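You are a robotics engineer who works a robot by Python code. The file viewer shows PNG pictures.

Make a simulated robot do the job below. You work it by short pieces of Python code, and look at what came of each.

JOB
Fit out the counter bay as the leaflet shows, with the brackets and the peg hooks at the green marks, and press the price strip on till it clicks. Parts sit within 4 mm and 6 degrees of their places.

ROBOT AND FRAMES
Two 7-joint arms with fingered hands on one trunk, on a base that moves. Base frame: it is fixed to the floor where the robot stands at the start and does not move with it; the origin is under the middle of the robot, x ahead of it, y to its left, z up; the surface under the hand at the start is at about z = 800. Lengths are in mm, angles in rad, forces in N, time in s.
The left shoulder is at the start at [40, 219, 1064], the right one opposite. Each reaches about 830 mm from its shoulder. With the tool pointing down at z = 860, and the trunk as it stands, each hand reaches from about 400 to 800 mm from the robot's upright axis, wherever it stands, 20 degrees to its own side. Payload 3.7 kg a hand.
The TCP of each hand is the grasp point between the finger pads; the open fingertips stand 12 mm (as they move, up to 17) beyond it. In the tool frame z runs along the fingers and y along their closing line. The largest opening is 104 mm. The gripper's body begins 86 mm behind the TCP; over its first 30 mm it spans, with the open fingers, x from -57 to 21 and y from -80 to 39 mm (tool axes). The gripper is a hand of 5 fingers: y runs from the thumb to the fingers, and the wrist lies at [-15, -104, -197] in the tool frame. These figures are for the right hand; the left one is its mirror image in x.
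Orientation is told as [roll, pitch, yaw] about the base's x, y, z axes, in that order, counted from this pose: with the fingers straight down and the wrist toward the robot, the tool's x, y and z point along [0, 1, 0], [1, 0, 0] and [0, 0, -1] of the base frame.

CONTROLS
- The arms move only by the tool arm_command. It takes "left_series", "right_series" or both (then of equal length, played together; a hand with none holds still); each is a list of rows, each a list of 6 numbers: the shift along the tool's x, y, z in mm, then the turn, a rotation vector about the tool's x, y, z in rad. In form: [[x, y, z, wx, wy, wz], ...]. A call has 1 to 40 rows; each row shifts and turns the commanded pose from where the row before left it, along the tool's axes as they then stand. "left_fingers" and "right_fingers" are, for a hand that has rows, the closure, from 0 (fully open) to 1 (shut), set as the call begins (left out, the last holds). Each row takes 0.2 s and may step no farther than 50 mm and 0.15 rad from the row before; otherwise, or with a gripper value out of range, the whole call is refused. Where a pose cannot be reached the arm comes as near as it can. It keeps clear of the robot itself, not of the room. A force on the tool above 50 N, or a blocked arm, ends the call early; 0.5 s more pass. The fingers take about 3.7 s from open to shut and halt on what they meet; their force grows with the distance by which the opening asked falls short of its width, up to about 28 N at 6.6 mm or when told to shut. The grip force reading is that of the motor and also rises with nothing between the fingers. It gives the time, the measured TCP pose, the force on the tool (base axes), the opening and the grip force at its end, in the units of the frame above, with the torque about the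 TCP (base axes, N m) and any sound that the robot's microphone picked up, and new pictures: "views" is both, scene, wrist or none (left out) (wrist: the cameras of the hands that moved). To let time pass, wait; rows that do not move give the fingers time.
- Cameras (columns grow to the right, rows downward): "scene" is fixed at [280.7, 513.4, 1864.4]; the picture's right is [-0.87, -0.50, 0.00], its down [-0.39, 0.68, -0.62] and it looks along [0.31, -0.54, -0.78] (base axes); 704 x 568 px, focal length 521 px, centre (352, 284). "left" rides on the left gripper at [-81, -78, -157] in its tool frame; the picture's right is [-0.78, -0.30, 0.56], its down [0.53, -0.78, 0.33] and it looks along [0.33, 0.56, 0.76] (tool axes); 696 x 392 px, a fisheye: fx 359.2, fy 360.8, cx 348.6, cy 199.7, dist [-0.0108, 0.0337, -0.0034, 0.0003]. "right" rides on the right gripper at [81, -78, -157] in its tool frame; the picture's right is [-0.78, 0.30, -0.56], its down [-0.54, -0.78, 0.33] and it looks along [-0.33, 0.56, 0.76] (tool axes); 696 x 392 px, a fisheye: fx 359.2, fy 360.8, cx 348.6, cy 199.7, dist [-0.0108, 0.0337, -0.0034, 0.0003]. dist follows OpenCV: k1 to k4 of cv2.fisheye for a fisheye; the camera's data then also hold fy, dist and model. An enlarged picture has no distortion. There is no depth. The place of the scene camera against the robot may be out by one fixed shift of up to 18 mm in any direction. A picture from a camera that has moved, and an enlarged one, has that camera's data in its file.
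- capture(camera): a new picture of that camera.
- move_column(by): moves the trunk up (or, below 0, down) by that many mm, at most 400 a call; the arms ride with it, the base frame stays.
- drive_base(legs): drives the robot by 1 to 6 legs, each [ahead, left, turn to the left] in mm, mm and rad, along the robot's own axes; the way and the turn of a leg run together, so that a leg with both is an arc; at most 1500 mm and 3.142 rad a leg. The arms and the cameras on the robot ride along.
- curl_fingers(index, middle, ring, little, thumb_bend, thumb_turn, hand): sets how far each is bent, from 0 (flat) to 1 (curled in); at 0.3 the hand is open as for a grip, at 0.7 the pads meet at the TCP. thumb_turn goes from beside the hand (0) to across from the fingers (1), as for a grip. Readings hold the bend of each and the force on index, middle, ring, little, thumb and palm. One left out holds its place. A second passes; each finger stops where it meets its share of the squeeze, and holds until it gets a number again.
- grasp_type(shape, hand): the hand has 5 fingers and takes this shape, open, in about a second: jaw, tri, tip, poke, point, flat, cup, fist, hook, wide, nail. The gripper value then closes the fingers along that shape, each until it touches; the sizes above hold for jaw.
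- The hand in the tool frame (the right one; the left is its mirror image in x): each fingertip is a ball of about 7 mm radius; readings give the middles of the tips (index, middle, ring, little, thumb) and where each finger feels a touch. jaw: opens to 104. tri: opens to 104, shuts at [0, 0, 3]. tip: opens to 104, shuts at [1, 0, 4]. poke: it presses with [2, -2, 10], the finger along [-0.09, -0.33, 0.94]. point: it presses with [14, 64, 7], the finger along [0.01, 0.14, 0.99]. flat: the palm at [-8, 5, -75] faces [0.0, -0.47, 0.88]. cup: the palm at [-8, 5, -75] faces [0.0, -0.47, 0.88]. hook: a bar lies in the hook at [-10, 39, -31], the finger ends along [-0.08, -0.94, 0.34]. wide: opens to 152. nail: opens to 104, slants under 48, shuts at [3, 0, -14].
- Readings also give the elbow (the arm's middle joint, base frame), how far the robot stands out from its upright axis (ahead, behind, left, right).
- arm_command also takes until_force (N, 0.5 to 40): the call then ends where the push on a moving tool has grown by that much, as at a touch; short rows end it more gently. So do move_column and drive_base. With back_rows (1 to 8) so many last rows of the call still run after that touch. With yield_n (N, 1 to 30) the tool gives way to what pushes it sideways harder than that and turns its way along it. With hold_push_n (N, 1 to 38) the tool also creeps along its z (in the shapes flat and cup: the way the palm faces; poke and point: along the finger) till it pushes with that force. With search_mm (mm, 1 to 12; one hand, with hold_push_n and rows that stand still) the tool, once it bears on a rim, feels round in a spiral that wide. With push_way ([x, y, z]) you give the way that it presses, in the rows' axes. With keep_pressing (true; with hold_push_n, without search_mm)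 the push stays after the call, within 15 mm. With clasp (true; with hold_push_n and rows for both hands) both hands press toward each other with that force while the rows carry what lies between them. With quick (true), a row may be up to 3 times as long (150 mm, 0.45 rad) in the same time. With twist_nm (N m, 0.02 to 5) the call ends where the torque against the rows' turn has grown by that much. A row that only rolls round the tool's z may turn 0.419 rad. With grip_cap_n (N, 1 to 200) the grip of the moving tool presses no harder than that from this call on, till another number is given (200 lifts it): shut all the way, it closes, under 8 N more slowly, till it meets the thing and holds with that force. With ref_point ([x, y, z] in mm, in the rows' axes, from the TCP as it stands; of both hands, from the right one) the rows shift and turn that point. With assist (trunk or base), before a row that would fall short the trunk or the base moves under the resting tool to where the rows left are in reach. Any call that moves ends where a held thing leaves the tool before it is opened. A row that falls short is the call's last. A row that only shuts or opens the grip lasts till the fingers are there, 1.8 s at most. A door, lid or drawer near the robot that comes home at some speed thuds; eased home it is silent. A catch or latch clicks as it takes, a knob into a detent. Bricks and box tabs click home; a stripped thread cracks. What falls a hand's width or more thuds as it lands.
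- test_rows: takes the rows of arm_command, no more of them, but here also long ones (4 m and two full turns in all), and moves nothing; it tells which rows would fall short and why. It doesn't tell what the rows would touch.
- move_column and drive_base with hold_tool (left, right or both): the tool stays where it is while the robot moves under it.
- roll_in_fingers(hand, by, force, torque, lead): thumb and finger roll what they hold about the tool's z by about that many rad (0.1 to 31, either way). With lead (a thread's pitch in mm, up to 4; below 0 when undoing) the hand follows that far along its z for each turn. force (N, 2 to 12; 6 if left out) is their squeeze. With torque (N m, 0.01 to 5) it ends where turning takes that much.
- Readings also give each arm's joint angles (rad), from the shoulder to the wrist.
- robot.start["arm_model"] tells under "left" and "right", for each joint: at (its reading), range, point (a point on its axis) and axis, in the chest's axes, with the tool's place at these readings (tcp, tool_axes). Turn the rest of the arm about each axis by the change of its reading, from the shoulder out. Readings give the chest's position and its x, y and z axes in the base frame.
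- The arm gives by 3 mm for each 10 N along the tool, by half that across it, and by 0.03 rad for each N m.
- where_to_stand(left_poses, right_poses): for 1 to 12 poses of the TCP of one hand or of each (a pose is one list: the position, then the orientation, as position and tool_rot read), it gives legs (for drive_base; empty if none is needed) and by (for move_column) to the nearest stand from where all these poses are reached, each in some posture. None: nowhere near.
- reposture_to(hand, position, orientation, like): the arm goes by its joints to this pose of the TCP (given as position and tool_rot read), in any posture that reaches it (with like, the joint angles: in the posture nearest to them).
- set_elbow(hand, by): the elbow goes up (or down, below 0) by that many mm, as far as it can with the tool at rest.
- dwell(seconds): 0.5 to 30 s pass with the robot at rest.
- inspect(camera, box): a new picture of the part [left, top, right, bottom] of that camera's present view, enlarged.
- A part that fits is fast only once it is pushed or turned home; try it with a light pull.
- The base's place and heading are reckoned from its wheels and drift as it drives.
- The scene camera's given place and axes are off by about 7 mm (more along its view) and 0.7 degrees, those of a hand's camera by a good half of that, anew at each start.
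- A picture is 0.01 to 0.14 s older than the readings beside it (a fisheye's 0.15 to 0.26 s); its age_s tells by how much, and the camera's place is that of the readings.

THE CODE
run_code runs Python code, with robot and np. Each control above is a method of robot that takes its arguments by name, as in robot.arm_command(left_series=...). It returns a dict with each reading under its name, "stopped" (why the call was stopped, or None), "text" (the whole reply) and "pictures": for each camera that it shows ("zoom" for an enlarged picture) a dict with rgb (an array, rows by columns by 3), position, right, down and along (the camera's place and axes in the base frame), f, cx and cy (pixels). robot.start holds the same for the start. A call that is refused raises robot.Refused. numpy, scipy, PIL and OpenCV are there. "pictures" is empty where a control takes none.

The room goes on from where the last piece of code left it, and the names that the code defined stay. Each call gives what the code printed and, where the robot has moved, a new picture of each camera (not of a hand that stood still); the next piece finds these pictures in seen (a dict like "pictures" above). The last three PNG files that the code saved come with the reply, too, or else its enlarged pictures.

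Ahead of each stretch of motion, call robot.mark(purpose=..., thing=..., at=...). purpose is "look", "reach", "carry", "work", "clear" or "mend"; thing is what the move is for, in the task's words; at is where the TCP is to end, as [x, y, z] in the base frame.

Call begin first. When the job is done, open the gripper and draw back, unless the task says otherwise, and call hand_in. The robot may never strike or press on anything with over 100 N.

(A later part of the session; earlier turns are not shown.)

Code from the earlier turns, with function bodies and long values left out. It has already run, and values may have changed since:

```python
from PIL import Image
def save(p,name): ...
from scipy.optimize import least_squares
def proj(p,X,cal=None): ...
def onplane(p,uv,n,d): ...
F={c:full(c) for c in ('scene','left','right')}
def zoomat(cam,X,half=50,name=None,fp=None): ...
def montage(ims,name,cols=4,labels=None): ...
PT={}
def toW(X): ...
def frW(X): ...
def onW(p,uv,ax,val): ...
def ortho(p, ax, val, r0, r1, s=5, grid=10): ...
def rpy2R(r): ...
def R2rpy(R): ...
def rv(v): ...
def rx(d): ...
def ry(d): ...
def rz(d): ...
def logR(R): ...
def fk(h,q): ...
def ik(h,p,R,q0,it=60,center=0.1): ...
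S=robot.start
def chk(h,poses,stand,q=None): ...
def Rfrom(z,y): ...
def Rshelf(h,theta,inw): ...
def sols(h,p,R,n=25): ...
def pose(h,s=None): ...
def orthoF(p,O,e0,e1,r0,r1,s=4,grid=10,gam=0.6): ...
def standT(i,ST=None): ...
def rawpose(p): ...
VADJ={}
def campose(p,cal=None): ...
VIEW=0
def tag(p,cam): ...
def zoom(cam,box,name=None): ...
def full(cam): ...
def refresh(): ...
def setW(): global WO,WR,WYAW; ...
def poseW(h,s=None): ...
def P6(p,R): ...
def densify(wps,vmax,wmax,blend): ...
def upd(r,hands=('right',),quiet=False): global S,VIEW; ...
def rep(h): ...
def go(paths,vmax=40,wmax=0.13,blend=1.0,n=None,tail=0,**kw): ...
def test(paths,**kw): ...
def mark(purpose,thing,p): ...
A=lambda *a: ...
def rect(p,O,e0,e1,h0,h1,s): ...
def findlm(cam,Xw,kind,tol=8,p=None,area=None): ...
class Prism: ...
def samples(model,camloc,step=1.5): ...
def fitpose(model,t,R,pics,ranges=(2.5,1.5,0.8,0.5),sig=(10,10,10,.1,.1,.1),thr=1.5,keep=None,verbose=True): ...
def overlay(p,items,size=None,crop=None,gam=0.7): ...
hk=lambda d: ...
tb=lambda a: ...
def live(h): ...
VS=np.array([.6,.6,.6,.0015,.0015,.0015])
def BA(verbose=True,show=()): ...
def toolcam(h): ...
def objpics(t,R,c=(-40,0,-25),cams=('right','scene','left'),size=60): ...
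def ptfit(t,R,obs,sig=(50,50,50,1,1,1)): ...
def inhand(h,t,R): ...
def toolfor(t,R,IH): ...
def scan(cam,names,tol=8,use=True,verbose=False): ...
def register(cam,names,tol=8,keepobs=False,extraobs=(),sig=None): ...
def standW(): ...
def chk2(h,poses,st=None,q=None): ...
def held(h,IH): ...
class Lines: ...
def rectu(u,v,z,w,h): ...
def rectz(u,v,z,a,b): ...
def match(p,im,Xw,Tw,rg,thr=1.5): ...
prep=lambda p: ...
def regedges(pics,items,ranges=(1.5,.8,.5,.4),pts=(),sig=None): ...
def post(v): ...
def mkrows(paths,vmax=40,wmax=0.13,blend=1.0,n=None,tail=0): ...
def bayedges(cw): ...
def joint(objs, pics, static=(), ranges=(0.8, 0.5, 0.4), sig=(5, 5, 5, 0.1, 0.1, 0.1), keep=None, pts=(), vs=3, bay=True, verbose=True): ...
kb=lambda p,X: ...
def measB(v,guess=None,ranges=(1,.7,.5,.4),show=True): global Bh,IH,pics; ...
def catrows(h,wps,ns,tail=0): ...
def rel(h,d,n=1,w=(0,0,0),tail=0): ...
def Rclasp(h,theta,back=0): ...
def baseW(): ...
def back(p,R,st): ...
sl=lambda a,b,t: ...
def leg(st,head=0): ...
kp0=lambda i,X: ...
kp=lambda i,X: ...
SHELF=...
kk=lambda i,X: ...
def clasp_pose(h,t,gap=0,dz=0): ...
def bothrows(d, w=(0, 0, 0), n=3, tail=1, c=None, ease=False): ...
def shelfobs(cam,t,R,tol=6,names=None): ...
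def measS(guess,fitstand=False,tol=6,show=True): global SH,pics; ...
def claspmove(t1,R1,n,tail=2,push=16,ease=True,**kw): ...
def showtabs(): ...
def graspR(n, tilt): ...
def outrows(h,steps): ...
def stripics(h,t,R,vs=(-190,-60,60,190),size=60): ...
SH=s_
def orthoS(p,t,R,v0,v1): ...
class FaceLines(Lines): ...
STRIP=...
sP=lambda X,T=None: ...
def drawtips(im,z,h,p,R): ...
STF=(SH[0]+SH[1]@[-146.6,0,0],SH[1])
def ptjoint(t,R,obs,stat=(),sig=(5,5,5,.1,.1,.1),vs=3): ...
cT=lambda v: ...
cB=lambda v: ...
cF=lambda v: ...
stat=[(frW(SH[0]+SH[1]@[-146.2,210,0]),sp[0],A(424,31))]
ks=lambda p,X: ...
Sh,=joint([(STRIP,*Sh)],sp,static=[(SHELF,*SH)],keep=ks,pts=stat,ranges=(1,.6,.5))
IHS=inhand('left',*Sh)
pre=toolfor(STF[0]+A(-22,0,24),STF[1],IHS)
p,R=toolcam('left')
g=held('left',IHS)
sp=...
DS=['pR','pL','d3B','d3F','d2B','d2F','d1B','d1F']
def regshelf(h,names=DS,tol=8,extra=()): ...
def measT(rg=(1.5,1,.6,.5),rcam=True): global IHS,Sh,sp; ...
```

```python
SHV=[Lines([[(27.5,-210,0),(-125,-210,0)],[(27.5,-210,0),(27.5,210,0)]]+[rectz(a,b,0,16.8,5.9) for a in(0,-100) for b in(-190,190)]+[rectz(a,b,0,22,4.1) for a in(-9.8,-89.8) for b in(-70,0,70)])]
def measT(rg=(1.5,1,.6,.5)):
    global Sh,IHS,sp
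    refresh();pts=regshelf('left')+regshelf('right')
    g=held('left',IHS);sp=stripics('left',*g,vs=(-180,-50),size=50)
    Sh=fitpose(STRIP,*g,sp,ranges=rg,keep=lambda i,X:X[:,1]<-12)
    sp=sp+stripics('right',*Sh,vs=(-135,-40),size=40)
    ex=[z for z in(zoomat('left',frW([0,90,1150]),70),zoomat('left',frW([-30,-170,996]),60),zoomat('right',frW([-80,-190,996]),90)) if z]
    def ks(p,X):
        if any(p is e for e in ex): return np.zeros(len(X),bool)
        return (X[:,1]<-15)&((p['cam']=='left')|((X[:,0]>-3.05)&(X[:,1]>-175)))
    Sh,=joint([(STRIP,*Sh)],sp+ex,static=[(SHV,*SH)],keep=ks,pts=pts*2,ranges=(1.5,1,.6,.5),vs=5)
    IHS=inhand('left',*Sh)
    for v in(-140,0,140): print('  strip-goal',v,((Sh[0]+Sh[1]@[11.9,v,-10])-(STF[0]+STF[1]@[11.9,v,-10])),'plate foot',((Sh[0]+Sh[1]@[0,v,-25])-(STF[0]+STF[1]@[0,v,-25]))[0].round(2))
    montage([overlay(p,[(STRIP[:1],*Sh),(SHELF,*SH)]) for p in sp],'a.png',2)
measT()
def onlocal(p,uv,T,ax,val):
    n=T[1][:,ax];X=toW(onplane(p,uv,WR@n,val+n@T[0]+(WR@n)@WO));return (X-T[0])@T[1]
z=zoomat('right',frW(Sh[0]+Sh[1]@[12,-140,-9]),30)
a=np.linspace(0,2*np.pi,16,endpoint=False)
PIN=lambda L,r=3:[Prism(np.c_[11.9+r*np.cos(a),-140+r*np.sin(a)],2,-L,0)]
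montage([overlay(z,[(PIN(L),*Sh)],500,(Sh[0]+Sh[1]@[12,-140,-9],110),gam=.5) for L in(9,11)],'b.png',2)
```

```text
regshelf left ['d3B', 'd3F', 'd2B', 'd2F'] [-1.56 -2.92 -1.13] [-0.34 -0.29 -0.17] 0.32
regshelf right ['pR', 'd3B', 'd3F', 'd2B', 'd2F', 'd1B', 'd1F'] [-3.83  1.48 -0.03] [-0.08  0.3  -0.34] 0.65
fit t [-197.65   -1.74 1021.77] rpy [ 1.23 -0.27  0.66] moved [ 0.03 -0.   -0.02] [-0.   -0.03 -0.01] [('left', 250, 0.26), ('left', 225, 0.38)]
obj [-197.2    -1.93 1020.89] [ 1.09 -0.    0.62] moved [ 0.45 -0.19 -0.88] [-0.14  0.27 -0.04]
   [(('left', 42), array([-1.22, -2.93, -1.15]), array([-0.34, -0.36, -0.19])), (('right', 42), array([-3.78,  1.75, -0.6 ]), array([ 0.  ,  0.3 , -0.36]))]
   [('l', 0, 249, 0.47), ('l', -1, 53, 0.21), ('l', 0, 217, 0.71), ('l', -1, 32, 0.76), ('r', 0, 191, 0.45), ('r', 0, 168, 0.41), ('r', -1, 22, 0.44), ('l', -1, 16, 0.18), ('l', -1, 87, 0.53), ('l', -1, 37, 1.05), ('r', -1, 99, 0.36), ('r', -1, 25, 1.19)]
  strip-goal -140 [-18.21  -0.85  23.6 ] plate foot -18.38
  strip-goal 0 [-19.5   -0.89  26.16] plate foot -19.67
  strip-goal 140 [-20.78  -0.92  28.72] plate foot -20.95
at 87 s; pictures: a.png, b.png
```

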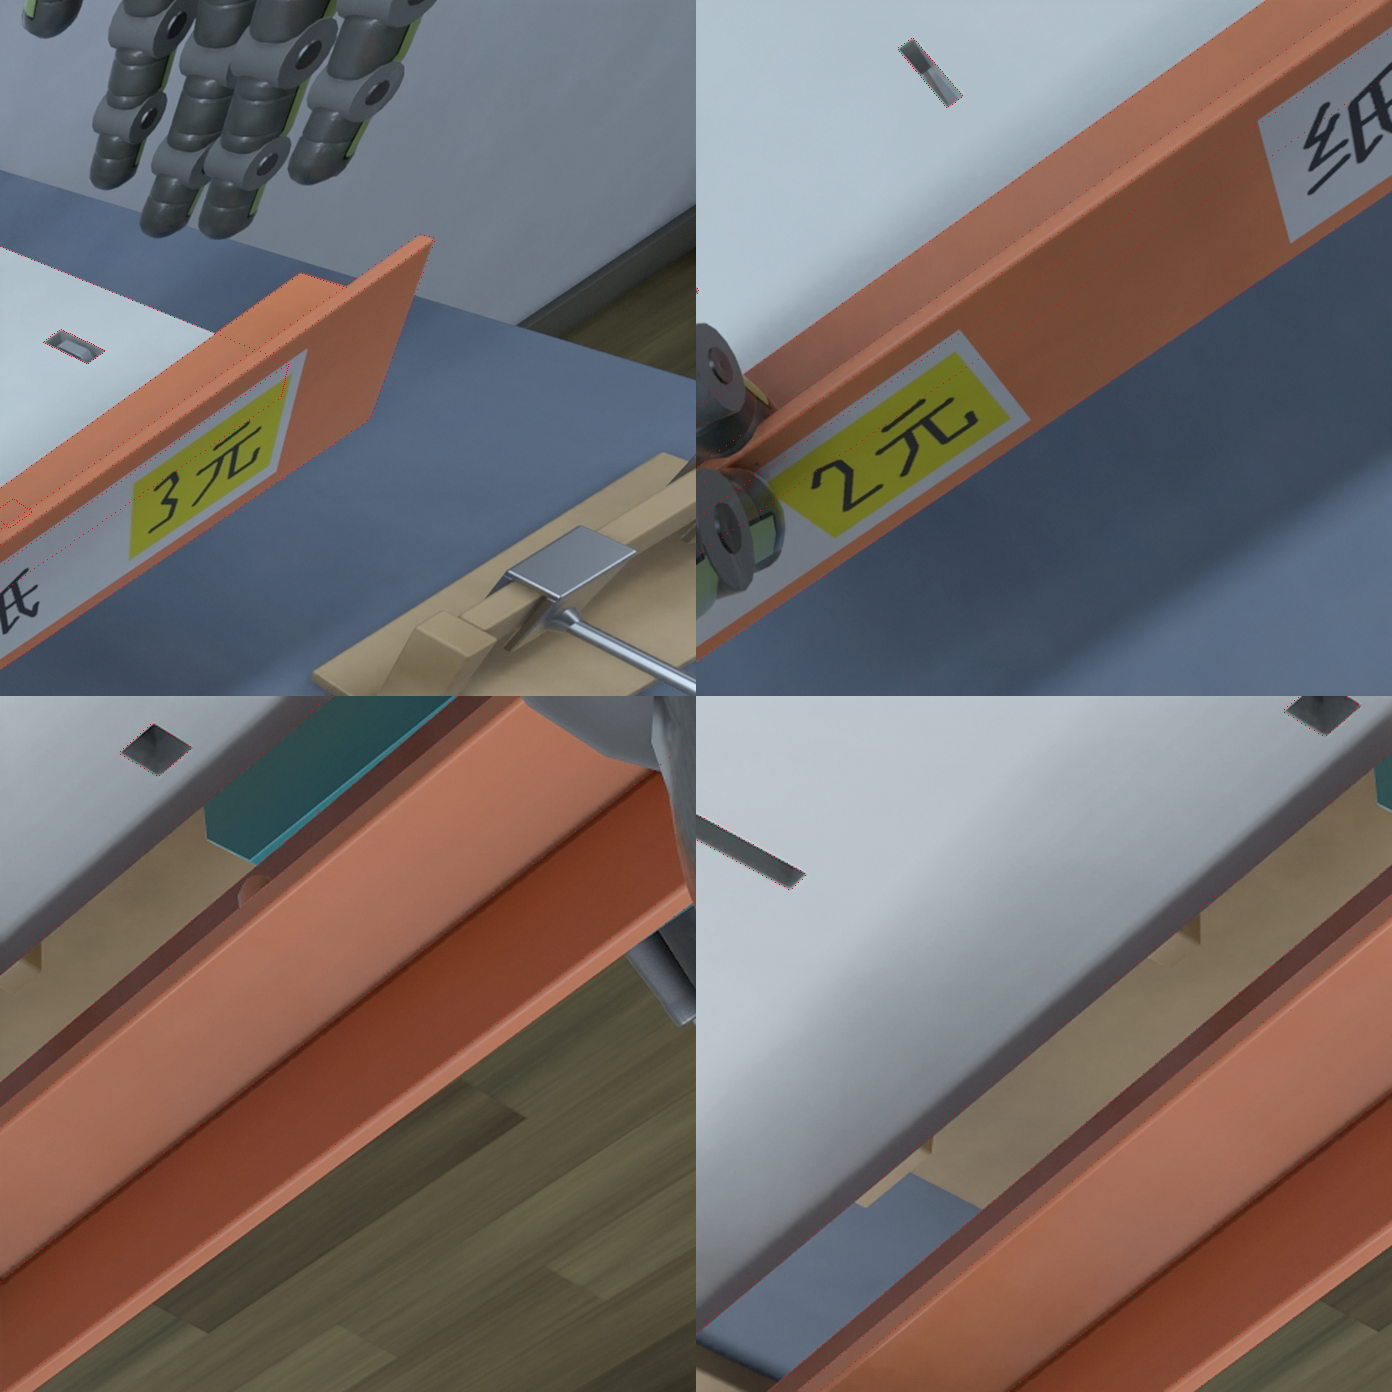

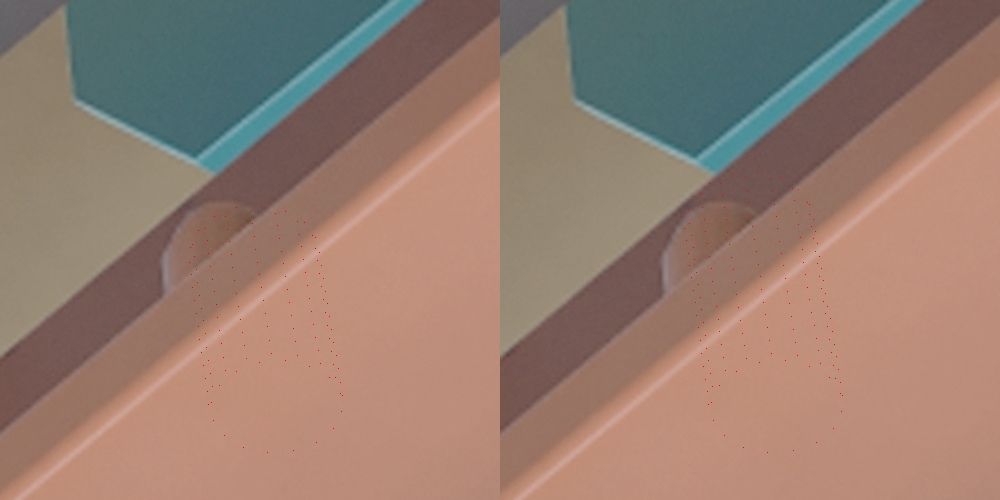

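```python
c=proj(z,frW(Sh[0]+Sh[1]@[12,-140,-9]));o=np.array([int(c[0]-110),int(c[1]-110)])
uv=np.array([(162,262),(172,232),(188,210),(215,200),(245,205),(258,215)])*220/500+o
for L in(7,8,9,10,11):
    P=np.array([onlocal(z,q,Sh,2,-L)[:2] for q in uv])
    s=least_squares(lambda x:np.linalg.norm(P-x[:2],axis=1)-x[2],[12,-140,3]);s2=least_squares(lambda x:np.linalg.norm(P-x[:2],axis=1)-3,[12,-140]);print(L,s.x,s2.x,abs(s2.fun).max())
zz=zoomat('right',frW(SH[0]+SH[1]@[-140,-140,0]),30)
Image.fromarray(orthoF(zz,frW(SH[0]),WR@SH[1][:,1],WR@SH[1][:,0],(-120,-160),(-152,-125),s=20,grid=2,gam=.8)).save('a.png')
```

```text
7 [  14.95 -140.84    2.7 ] [  14.57 -140.71] 0.3262461532427334
8 [  14.15 -140.09    2.71] [  13.78 -139.97] 0.32095218920097457
9 [  13.35 -139.34    2.72] [  13.   -139.23] 0.3155609287121308
10 [  12.54 -138.6     2.74] [  12.22 -138.49] 0.3100726886296181
11 [  11.74 -137.85    2.75] [  11.43 -137.74] 0.3044885220676421
at 87 s; pictures: a.png
```

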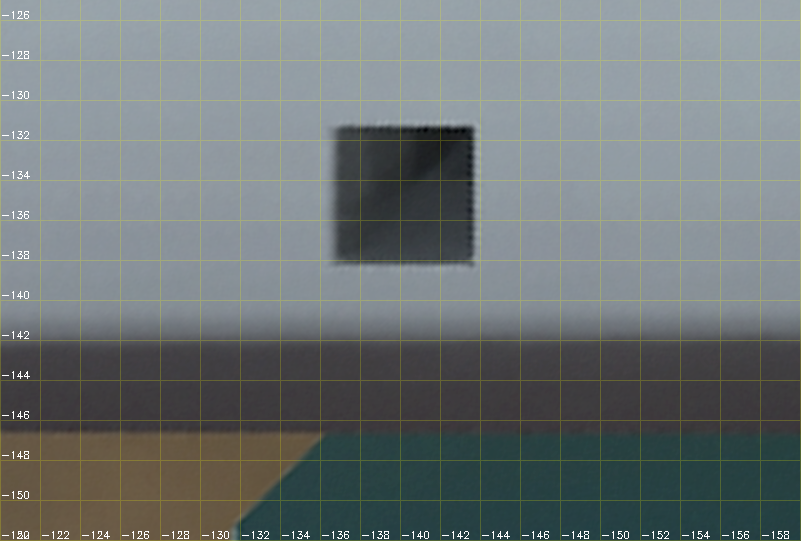

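```python
STF=(SH[0]+SH[1]@[-147.7,0,0],SH[1])
r=go({'left':[toolfor(STF[0]+A(-4,0,19),STF[1],IHS),toolfor(STF[0]+A(-0.3,-0.4,13.5),STF[1],IHS)]},n=5,tail=3)
measT()
def showpin():
    z=zoomat('right',frW(Sh[0]+Sh[1]@[14,-140,-9]),30)
    a=np.linspace(0,2*np.pi,16,endpoint=False);PIN=[Prism(np.c_[13+3*np.cos(a),-139.3+3*np.sin(a)],2,-9,0)]
    montage([overlay(z,it,600,(Sh[0]+Sh[1]@[14,-140,-9],130),gam=.45) for it in([],[(PIN,*Sh),(SHELF,*SH)])],'b.png',2)
showpin()
```

```text
t 88.4 stopped: None ["left joints allow a turn about the tool's z of: [0.873, -2.094]"]
  left W [-181.25   -1.05 1024.06] rpy [-6.8  -7.33 -8.54] F [ 0.09  0.11 -0.7 ] T [-0.02  0.01  0.01] w 0.1 grip 28.6 [17.6, 5.7, 2.3, 0.0, 25.6, 0.0] q [ 1.65  0.45 -1.73  1.9   0.82 -1.19  1.55]
   err [-2.29 -0.06 -0.72] [-0.2   0.16 -0.2 ]
regshelf left ['d3B', 'd3F', 'd2B'] [-1.88 -1.46  0.19] [-0.27 -0.23 -0.21] 0.28
regshelf right ['d3B', 'd3F', 'd2B', 'd2F', 'd1B', 'd1F'] [-3.8   1.79  0.01] [-0.08  0.31 -0.28] 0.43
fit t [-180.35    1.28 1008.75] rpy [ 0.19 -0.62 -0.37] moved [-0.41  0.22  0.79] [ 0.19 -0.17 -0.51] [('left', 252, 0.27), ('left', 226, 0.37)]
obj [-179.95    1.29 1008.78] [ 0.12  0.09 -0.53] moved [0.41 0.01 0.03] [-0.06  0.71 -0.16]
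   [(('left', 43), array([-2.43, -2.65, -0.22]), array([-0.52, -0.15, -0.03])), (('right', 43), array([-3.24,  2.48, -0.67]), array([ 0.09,  0.22, -0.32]))]
   [('l', 0, 247, 0.48), ('l', -1, 57, 0.6), ('l', 0, 218, 0.63), ('l', -1, 35, 0.54), ('r', 0, 135, 0.53), ('r', 0, 145, 0.42), ('r', -1, 32, 0.69), ('l', -1, 35, 0.04), ('l', -1, 71, 0.43), ('l', -1, 32, 0.37), ('r', -1, 96, 0.22), ('r', -1, 27, 1.52)]
  strip-goal -140 [-2.68  1.94 13.83] plate foot -2.87
  strip-goal 0 [-1.16  1.93 14.04] plate foot -1.35
  strip-goal 140 [ 0.37  1.92 14.25] plate foot 0.18
at 88 s; pictures: scene, left, a.png, b.png
```

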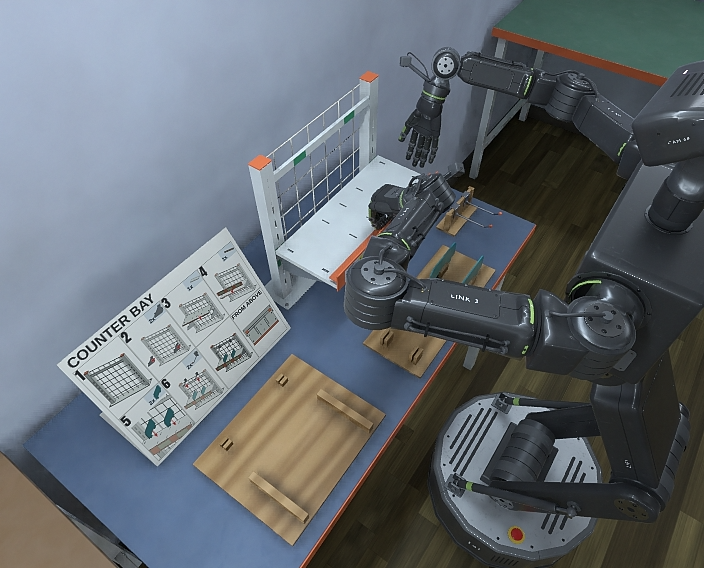

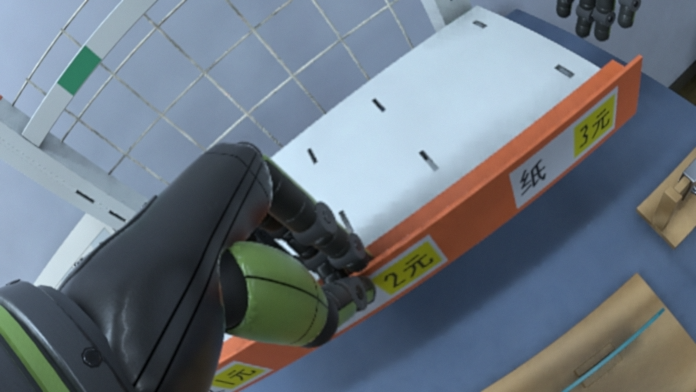

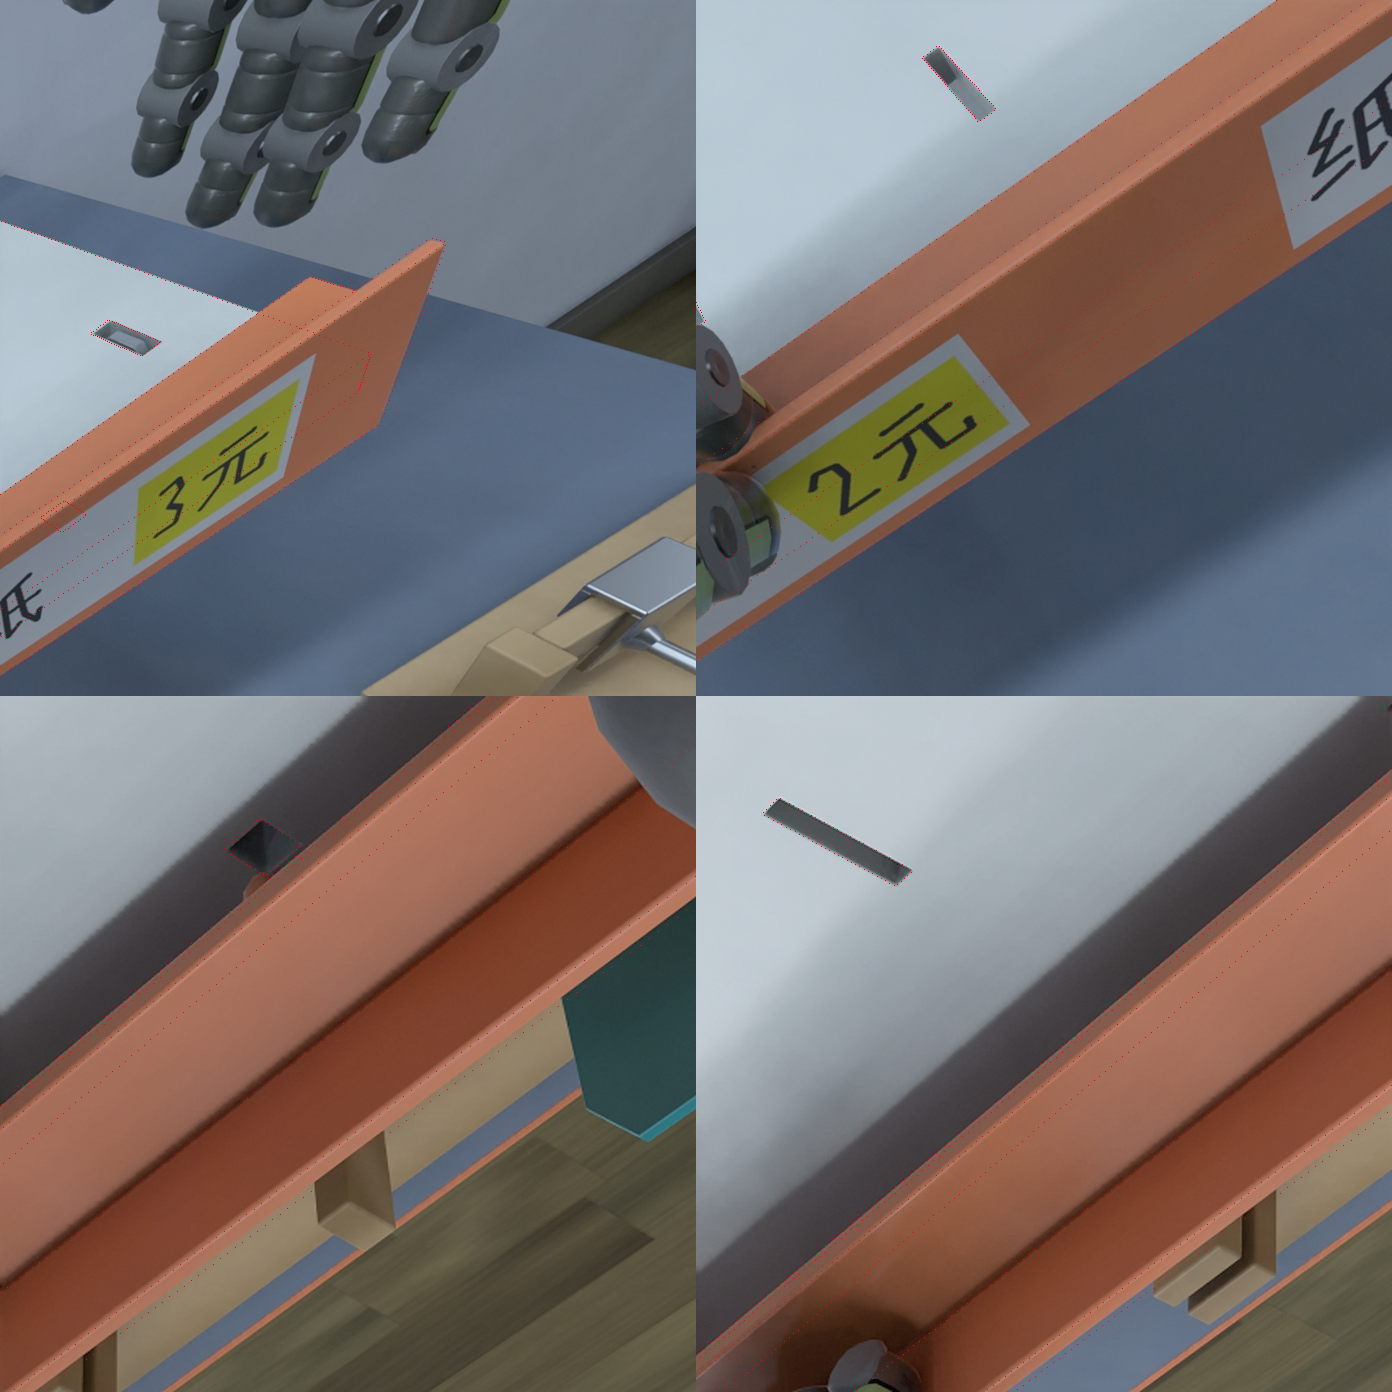

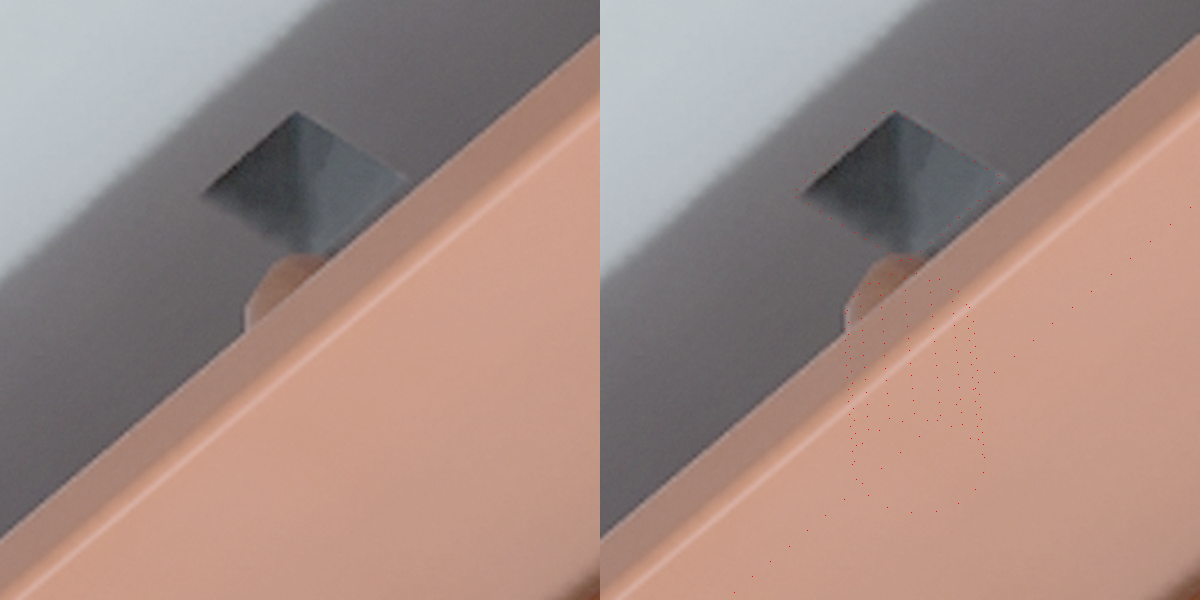

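```python
def measT(rg=(1.5,1,.6,.5),guess=None):
    global Sh,IHS,sp
    refresh();pts=regshelf('left')+regshelf('right',DS[2:])
    g=guess or held('left',IHS);sp=stripics('left',*g,vs=(-180,-50),size=50)
    Sh=fitpose(STRIP,*g,sp,ranges=rg,keep=lambda i,X:X[:,1]<-12)
    sp=sp+stripics('right',*Sh,vs=(-100,),size=50)+stripics('scene',*Sh,vs=(190,),size=40)
    ex=[z for z in(zoomat('left',frW([0,90,1150]),70),zoomat('left',frW([-30,-170,996]),60),zoomat('right',frW([-80,-190,996]),90)) if z]
    def ks(p,X):
        if any(p is e for e in ex): return np.zeros(len(X),bool)
        if p['cam']=='scene': return X[:,1]>150
        return (X[:,1]<-15)&((p['cam']=='left')|((X[:,0]>-3.05)&(X[:,1]>-175)&(X[:,2]>-1)))
    Sh,=joint([(STRIP,*Sh)],sp+ex,static=[(SHV,*SH)],keep=ks,pts=pts*2,ranges=(1.5,1,.6,.5),vs=5)
    IHS=inhand('left',*Sh)
    for v in(-140,0,140): print('  strip-goal',v,((Sh[0]+Sh[1]@[13,v,-9])-(STF[0]+STF[1]@[13,v,-9])),'plate foot',((Sh[0]+Sh[1]@[0,v,-25])-(STF[0]+STF[1]@[0,v,-25]))[0].round(2))
    montage([overlay(p,[(STRIP[:1],*Sh),(SHELF,*SH)]) for p in sp[:-1]]+[overlay(sp[-1],[(STRIP[:1],*Sh),(SHELF,*SH)],696,(Sh[0]+A(0,200,0),120))],'a.png',2)
measT()
```

```text
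regshelf left ['d3B', 'd3F', 'd2B'] [-2.01 -1.99  0.  ] [-0.37 -0.22 -0.15] 0.35
regshelf right ['d3B', 'd3F', 'd2B', 'd2F', 'd1B', 'd1F'] [-4.09  1.62  0.03] [-0.1   0.34 -0.3 ] 0.62
fit t [-180.28    1.27 1009.02] rpy [ 0.23 -0.53 -0.41] moved [-0.4   0.09  0.71] [ 0.19 -0.45  0.09] [('left', 248, 0.28), ('left', 225, 0.35)]
obj [-179.8     1.   1007.94] [ 0.14 -0.69 -0.39] moved [ 0.48 -0.27 -1.08] [-0.09 -0.16  0.01]
   [(('left', 43), array([-1.11, -1.65,  0.39]), array([-0.29, -0.39, -0.21])), (('right', 43), array([-4.36,  1.38, -0.43]), array([-0.12,  0.41, -0.31]))]
   [('l', 0, 248, 0.26), ('l', -1, 56, 0.23), ('l', 0, 217, 0.28), ('l', -1, 33, 0.74), ('r', 0, 243, 0.52), ('s', 0, 171, 0.26), ('l', -1, 25, 0.45), ('l', -1, 83, 0.04), ('l', -1, 33, 0.73), ('r', -1, 101, 0.26), ('r', -1, 22, 1.5)]
  strip-goal -140 [-2.05  1.66 13.11] plate foot -2.03
  strip-goal 0 [-0.88  1.66 13.36] plate foot -0.86
  strip-goal 140 [ 0.3   1.66 13.62] plate foot 0.31
at 88 s; pictures: a.png
```

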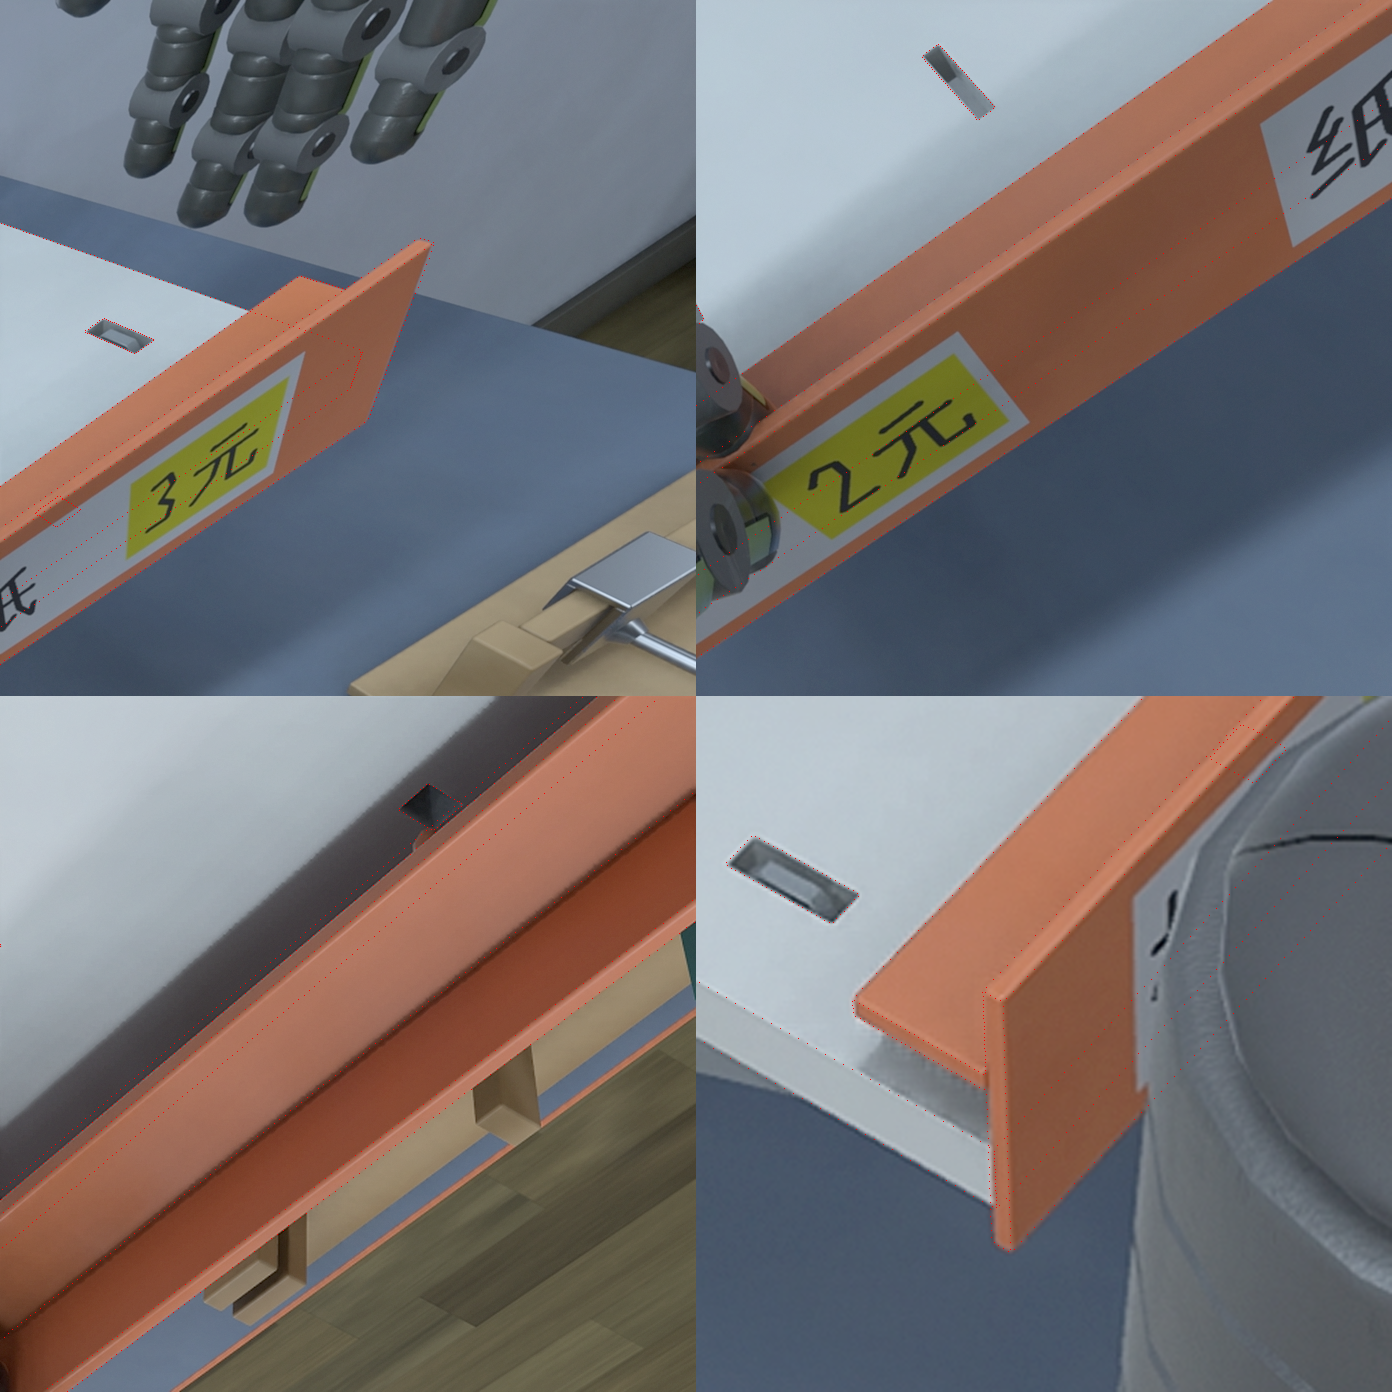

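```python
rows=catrows('left',[toolfor(STF[0]+A(0,-0.3,12),STF[1],IHS)]*2+[toolfor(STF[0]+A(0,-0.3,6),STF[1],IHS)],[1,1,4],tail=2)
r=upd(robot.arm_command(left_series=rows,until_force=3),('left',))
print(S.get('left_mean force'))
measT();showpin()
```

```text
t 90.2 stopped: None ["left joints allow a turn about the tool's z of: [0.873, -2.094]"]
  left W [-179.92   -2.75 1015.66] rpy [-6.63 -7.16 -8.08] F [-0.19  0.99 -0.5 ] T [0.02 0.03 0.01] w 0.1 grip 27.9 [19.6, 5.1, 1.9, 0.0, 26.8, 0.0] q [ 1.63  0.44 -1.74  1.89  0.8  -1.2   1.56]
[0.01, 0.46, -1.04]
regshelf left ['d3B', 'd3F', 'd2B'] [-1.13 -1.44  1.03] [-0.21 -0.34 -0.2 ] 0.32
regshelf right ['d3B', 'd3F', 'd2B', 'd2F', 'd1B', 'd1F'] [-4.13  1.59 -0.1 ] [-0.09  0.36 -0.29] 0.33
fit t [-180.08   -1.1  1000.53] rpy [-0.17 -0.53 -0.02] moved [-0.62  0.03  0.51] [-0.33  0.02 -0.11] [('left', 250, 0.26), ('left', 226, 0.39)]
obj [-179.55   -1.28  999.78] [-0.23 -0.56 -0.05] moved [ 0.53 -0.18 -0.75] [-0.07 -0.03 -0.04]
   [(('left', 44), array([-0.62, -1.58,  1.28]), array([-0.23, -0.45, -0.2 ])), (('right', 44), array([-4.29,  1.31, -0.27]), array([-0.13,  0.39, -0.3 ]))]
   [('l', 0, 250, 0.27), ('l', -1, 57, 0.24), ('l', 0, 218, 0.28), ('l', -1, 32, 0.74), ('r', 0, 247, 0.74), ('s', 0, 168, 0.5), ('l', -1, 15, 0.19), ('l', -1, 82, 0.23), ('l', -1, 24, 0.22), ('r', -1, 102, 0.26), ('r', -1, 24, 1.45)]
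  strip-goal -140 [-1.   -0.6   5.84] plate foot -1.02
  strip-goal 0 [-0.64 -0.6   5.18] plate foot -0.67
  strip-goal 140 [-0.29 -0.6   4.52] plate foot -0.31
at 90 s; pictures: scene, left, a.png, b.png
```

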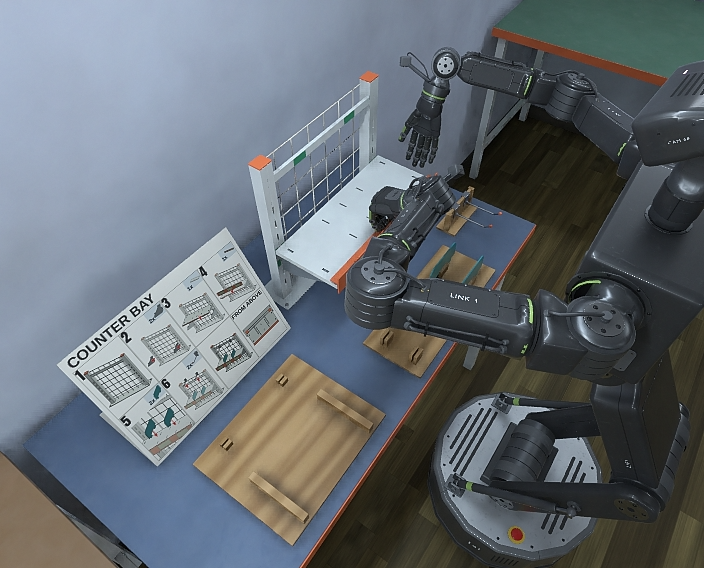

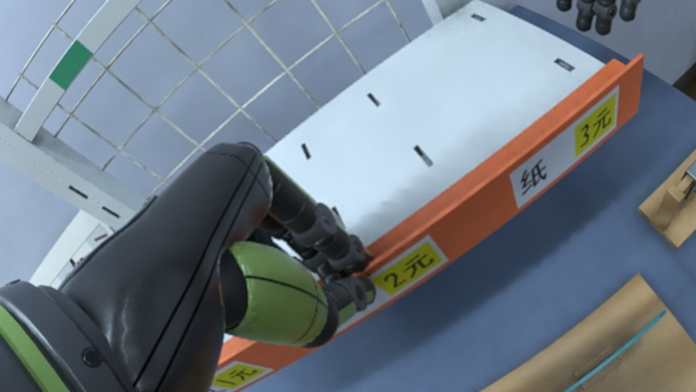

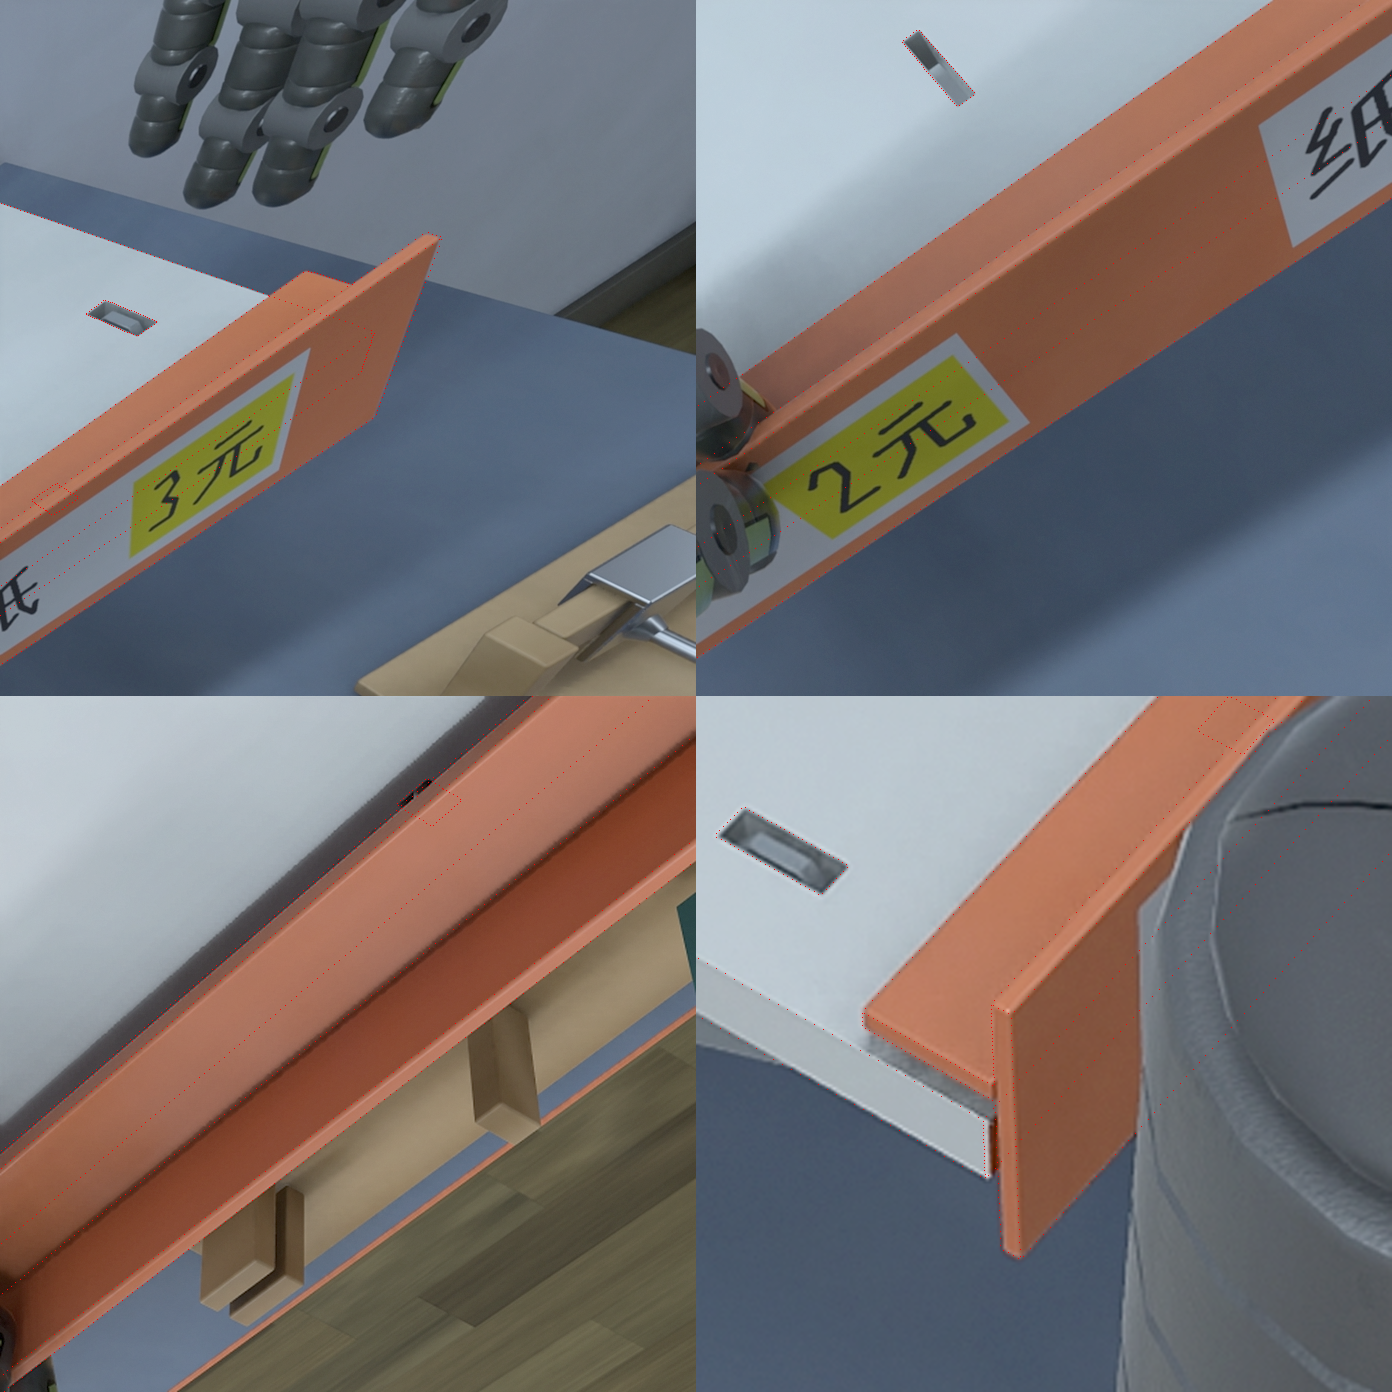

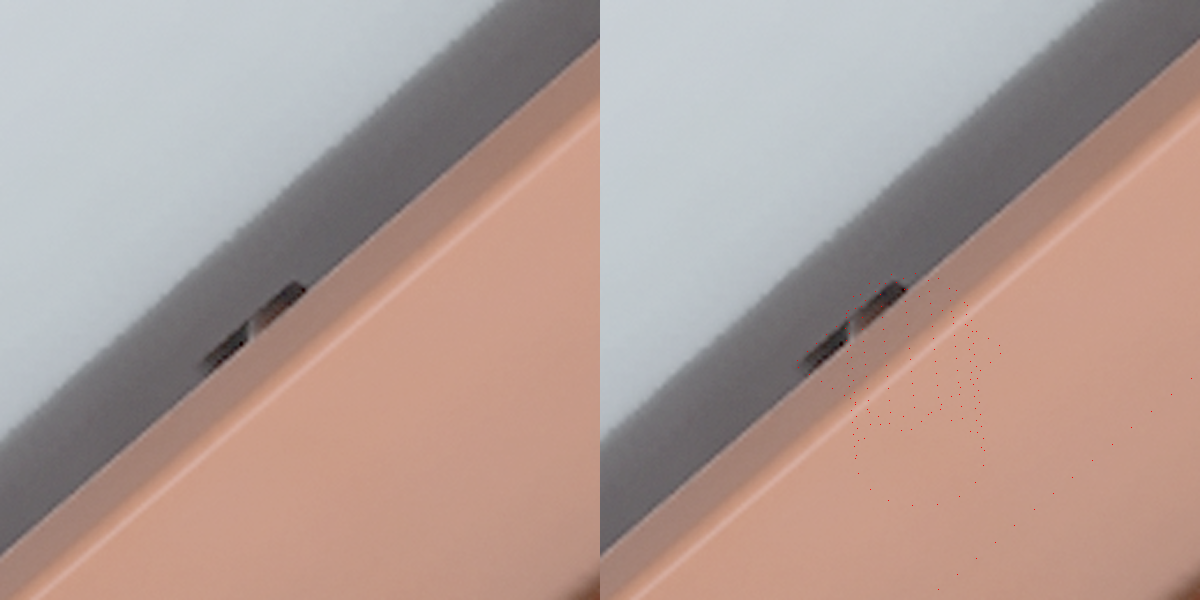

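```python
mark('work','price strip',toolfor(*STF,IHS)[0])
rows=catrows('left',[toolfor(STF[0]+A(-0.4,-0.3,0),STF[1],IHS),toolfor(STF[0]+A(-0.4,-0.3,-8),STF[1],IHS)],[3,6],tail=1)
r=upd(robot.arm_command(left_series=rows,until_force=16),('left',))
print(r['text'])
measT()
```

```text
t 92.4 stopped: None ["left joints allow a turn about the tool's z of: [0.873, -2.094]", 'heard: snap']
  left W [-180.31   -2.89 1010.26] rpy [-6.86 -7.51 -7.97] F [-4.18  0.74 12.1 ] T [0.02 0.05 0.06] w 0.1 grip 27.7 [19.5, 5.5, 2.1, 0.0, 30.4, 0.0] q [ 1.63  0.44 -1.76  1.89  0.78 -1.18  1.58]
time_s: 92.4
left_position: [650.4, -262.6, 1009.2]
left_tool_rot: [-0.119, -0.131, -0.217]
left_wrist_force: [-4.1, 1.1, 12.1]
left_torque: [0.02, 0.05, 0.06]
left_width: 0.1
left_finger_force: 27.7
left_shape: jaw
left_bend: [0.69, 0.71, 0.72, 0.72, 0.69, 1.0]
left_finger forces: [19.5, 5.5, 2.1, 0.0, 30.4, 0.0]
left_fingertips: [[-6.1, 3.9, 3.8], [11.0, 1.3, 3.2], [26.8, 1.4, -0.9], [43.0, 1.7, -11.9], [0.3, -7.9, 3.1]]
left_touch: [[-7.1, 0.0, 3.6], [10.1, -2.9, 2.1], [26.8, -4.4, -0.9], -, [0.1, -3.8, 3.0]]
left_joint angles: [1.627, 0.436, -1.756, 1.887, 0.78, -1.175, 1.578]
left_elbow: [499.3, 91.1, 1236.3]
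right_position: [727.6, -460.5, 1054.9]
right_tool_rot: [0.153, 1.063, -1.556]
right_wrist_force: [0.2, -0.4, -0.6]
right_torque: [0.02, 0.05, 0.0]
right_width: 0.2
right_finger_force: 0.1
right_shape: flat
right_bend: [0.0, 0.01, 0.0, 0.01, 0.7, 0.0]
right_finger forces: [0.0, 0.0, 0.0, 0.1, 0.0, 0.0]
right_fingertips: [[11.3, 95.5, -24.5], [-11.4, 105.9, -20.5], [-31.7, 98.3, -23.6], [-54.8, 74.4, -37.2], [39.9, 57.1, -47.6]]
right_joint angles: [1.47, 0.682, -1.302, 1.08, 1.761, -1.475, 1.972]
right_elbow: [396.7, -641.4, 1204.0]
left joints allow a turn about the tool's z of: [0.873, -2.094]
trunk travel left (down, up): [-462.0, 9.0]
robot x, y, heading: [135.5, -213.6, -0.085]
stands out: [660.0, 297.0, 398.0, 474.0]
chest position: [138.1, -215.3, 1224.1]
chest axes: [[0.9964, -0.085, -0.0013], [0.085, 0.9964, 0.0005], [0.0013, -0.0006, 1.0]]
heard: snap
regshelf left ['d3B', 'd3F', 'd2B'] [-1.5 -2.   1. ] [-0.27 -0.29 -0.16] 0.34
regshelf right ['d3B', 'd3F', 'd2B', 'd2F', 'd1B', 'd1F'] [-3.5   1.59  0.08] [-0.2   0.38 -0.3 ] 0.22
fit t [-180.02   -0.68  995.66] rpy [ 0.16 -1.01  0.11] moved [-0.53  0.35  1.35] [ 0.66 -0.13  0.3 ] [('left', 248, 0.26), ('left', 226, 0.39)]
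obj [-179.6    -0.92  994.98] [ 0.04 -1.04  0.1 ] moved [ 0.42 -0.24 -0.67] [-0.12 -0.03 -0.01]
   [(('left', 45), array([-1.07, -2.12,  1.12]), array([-0.29, -0.38, -0.21])), (('right', 45), array([-3.75,  1.18,  0.02]), array([-0.26,  0.42, -0.33]))]
   [('l', 0, 248, 0.26), ('l', -1, 57, 0.45), ('l', 0, 218, 0.5), ('l', -1, 32, 0.57), ('r', 0, 245, 0.69), ('s', 0, 168, 0.49), ('l', -1, 15, 0.17), ('l', -1, 81, 0.28), ('l', -1, 21, 0.22), ('r', -1, 100, 0.33), ('r', -1, 22, 1.47)]
  strip-goal -140 [-0.58 -0.17  0.49] plate foot -0.47
  strip-goal 0 [-0.62 -0.17  0.49] plate foot -0.51
  strip-goal 140 [-0.66 -0.17  0.5 ] plate foot -0.54
at 92 s; pictures: scene, left, a.png
```

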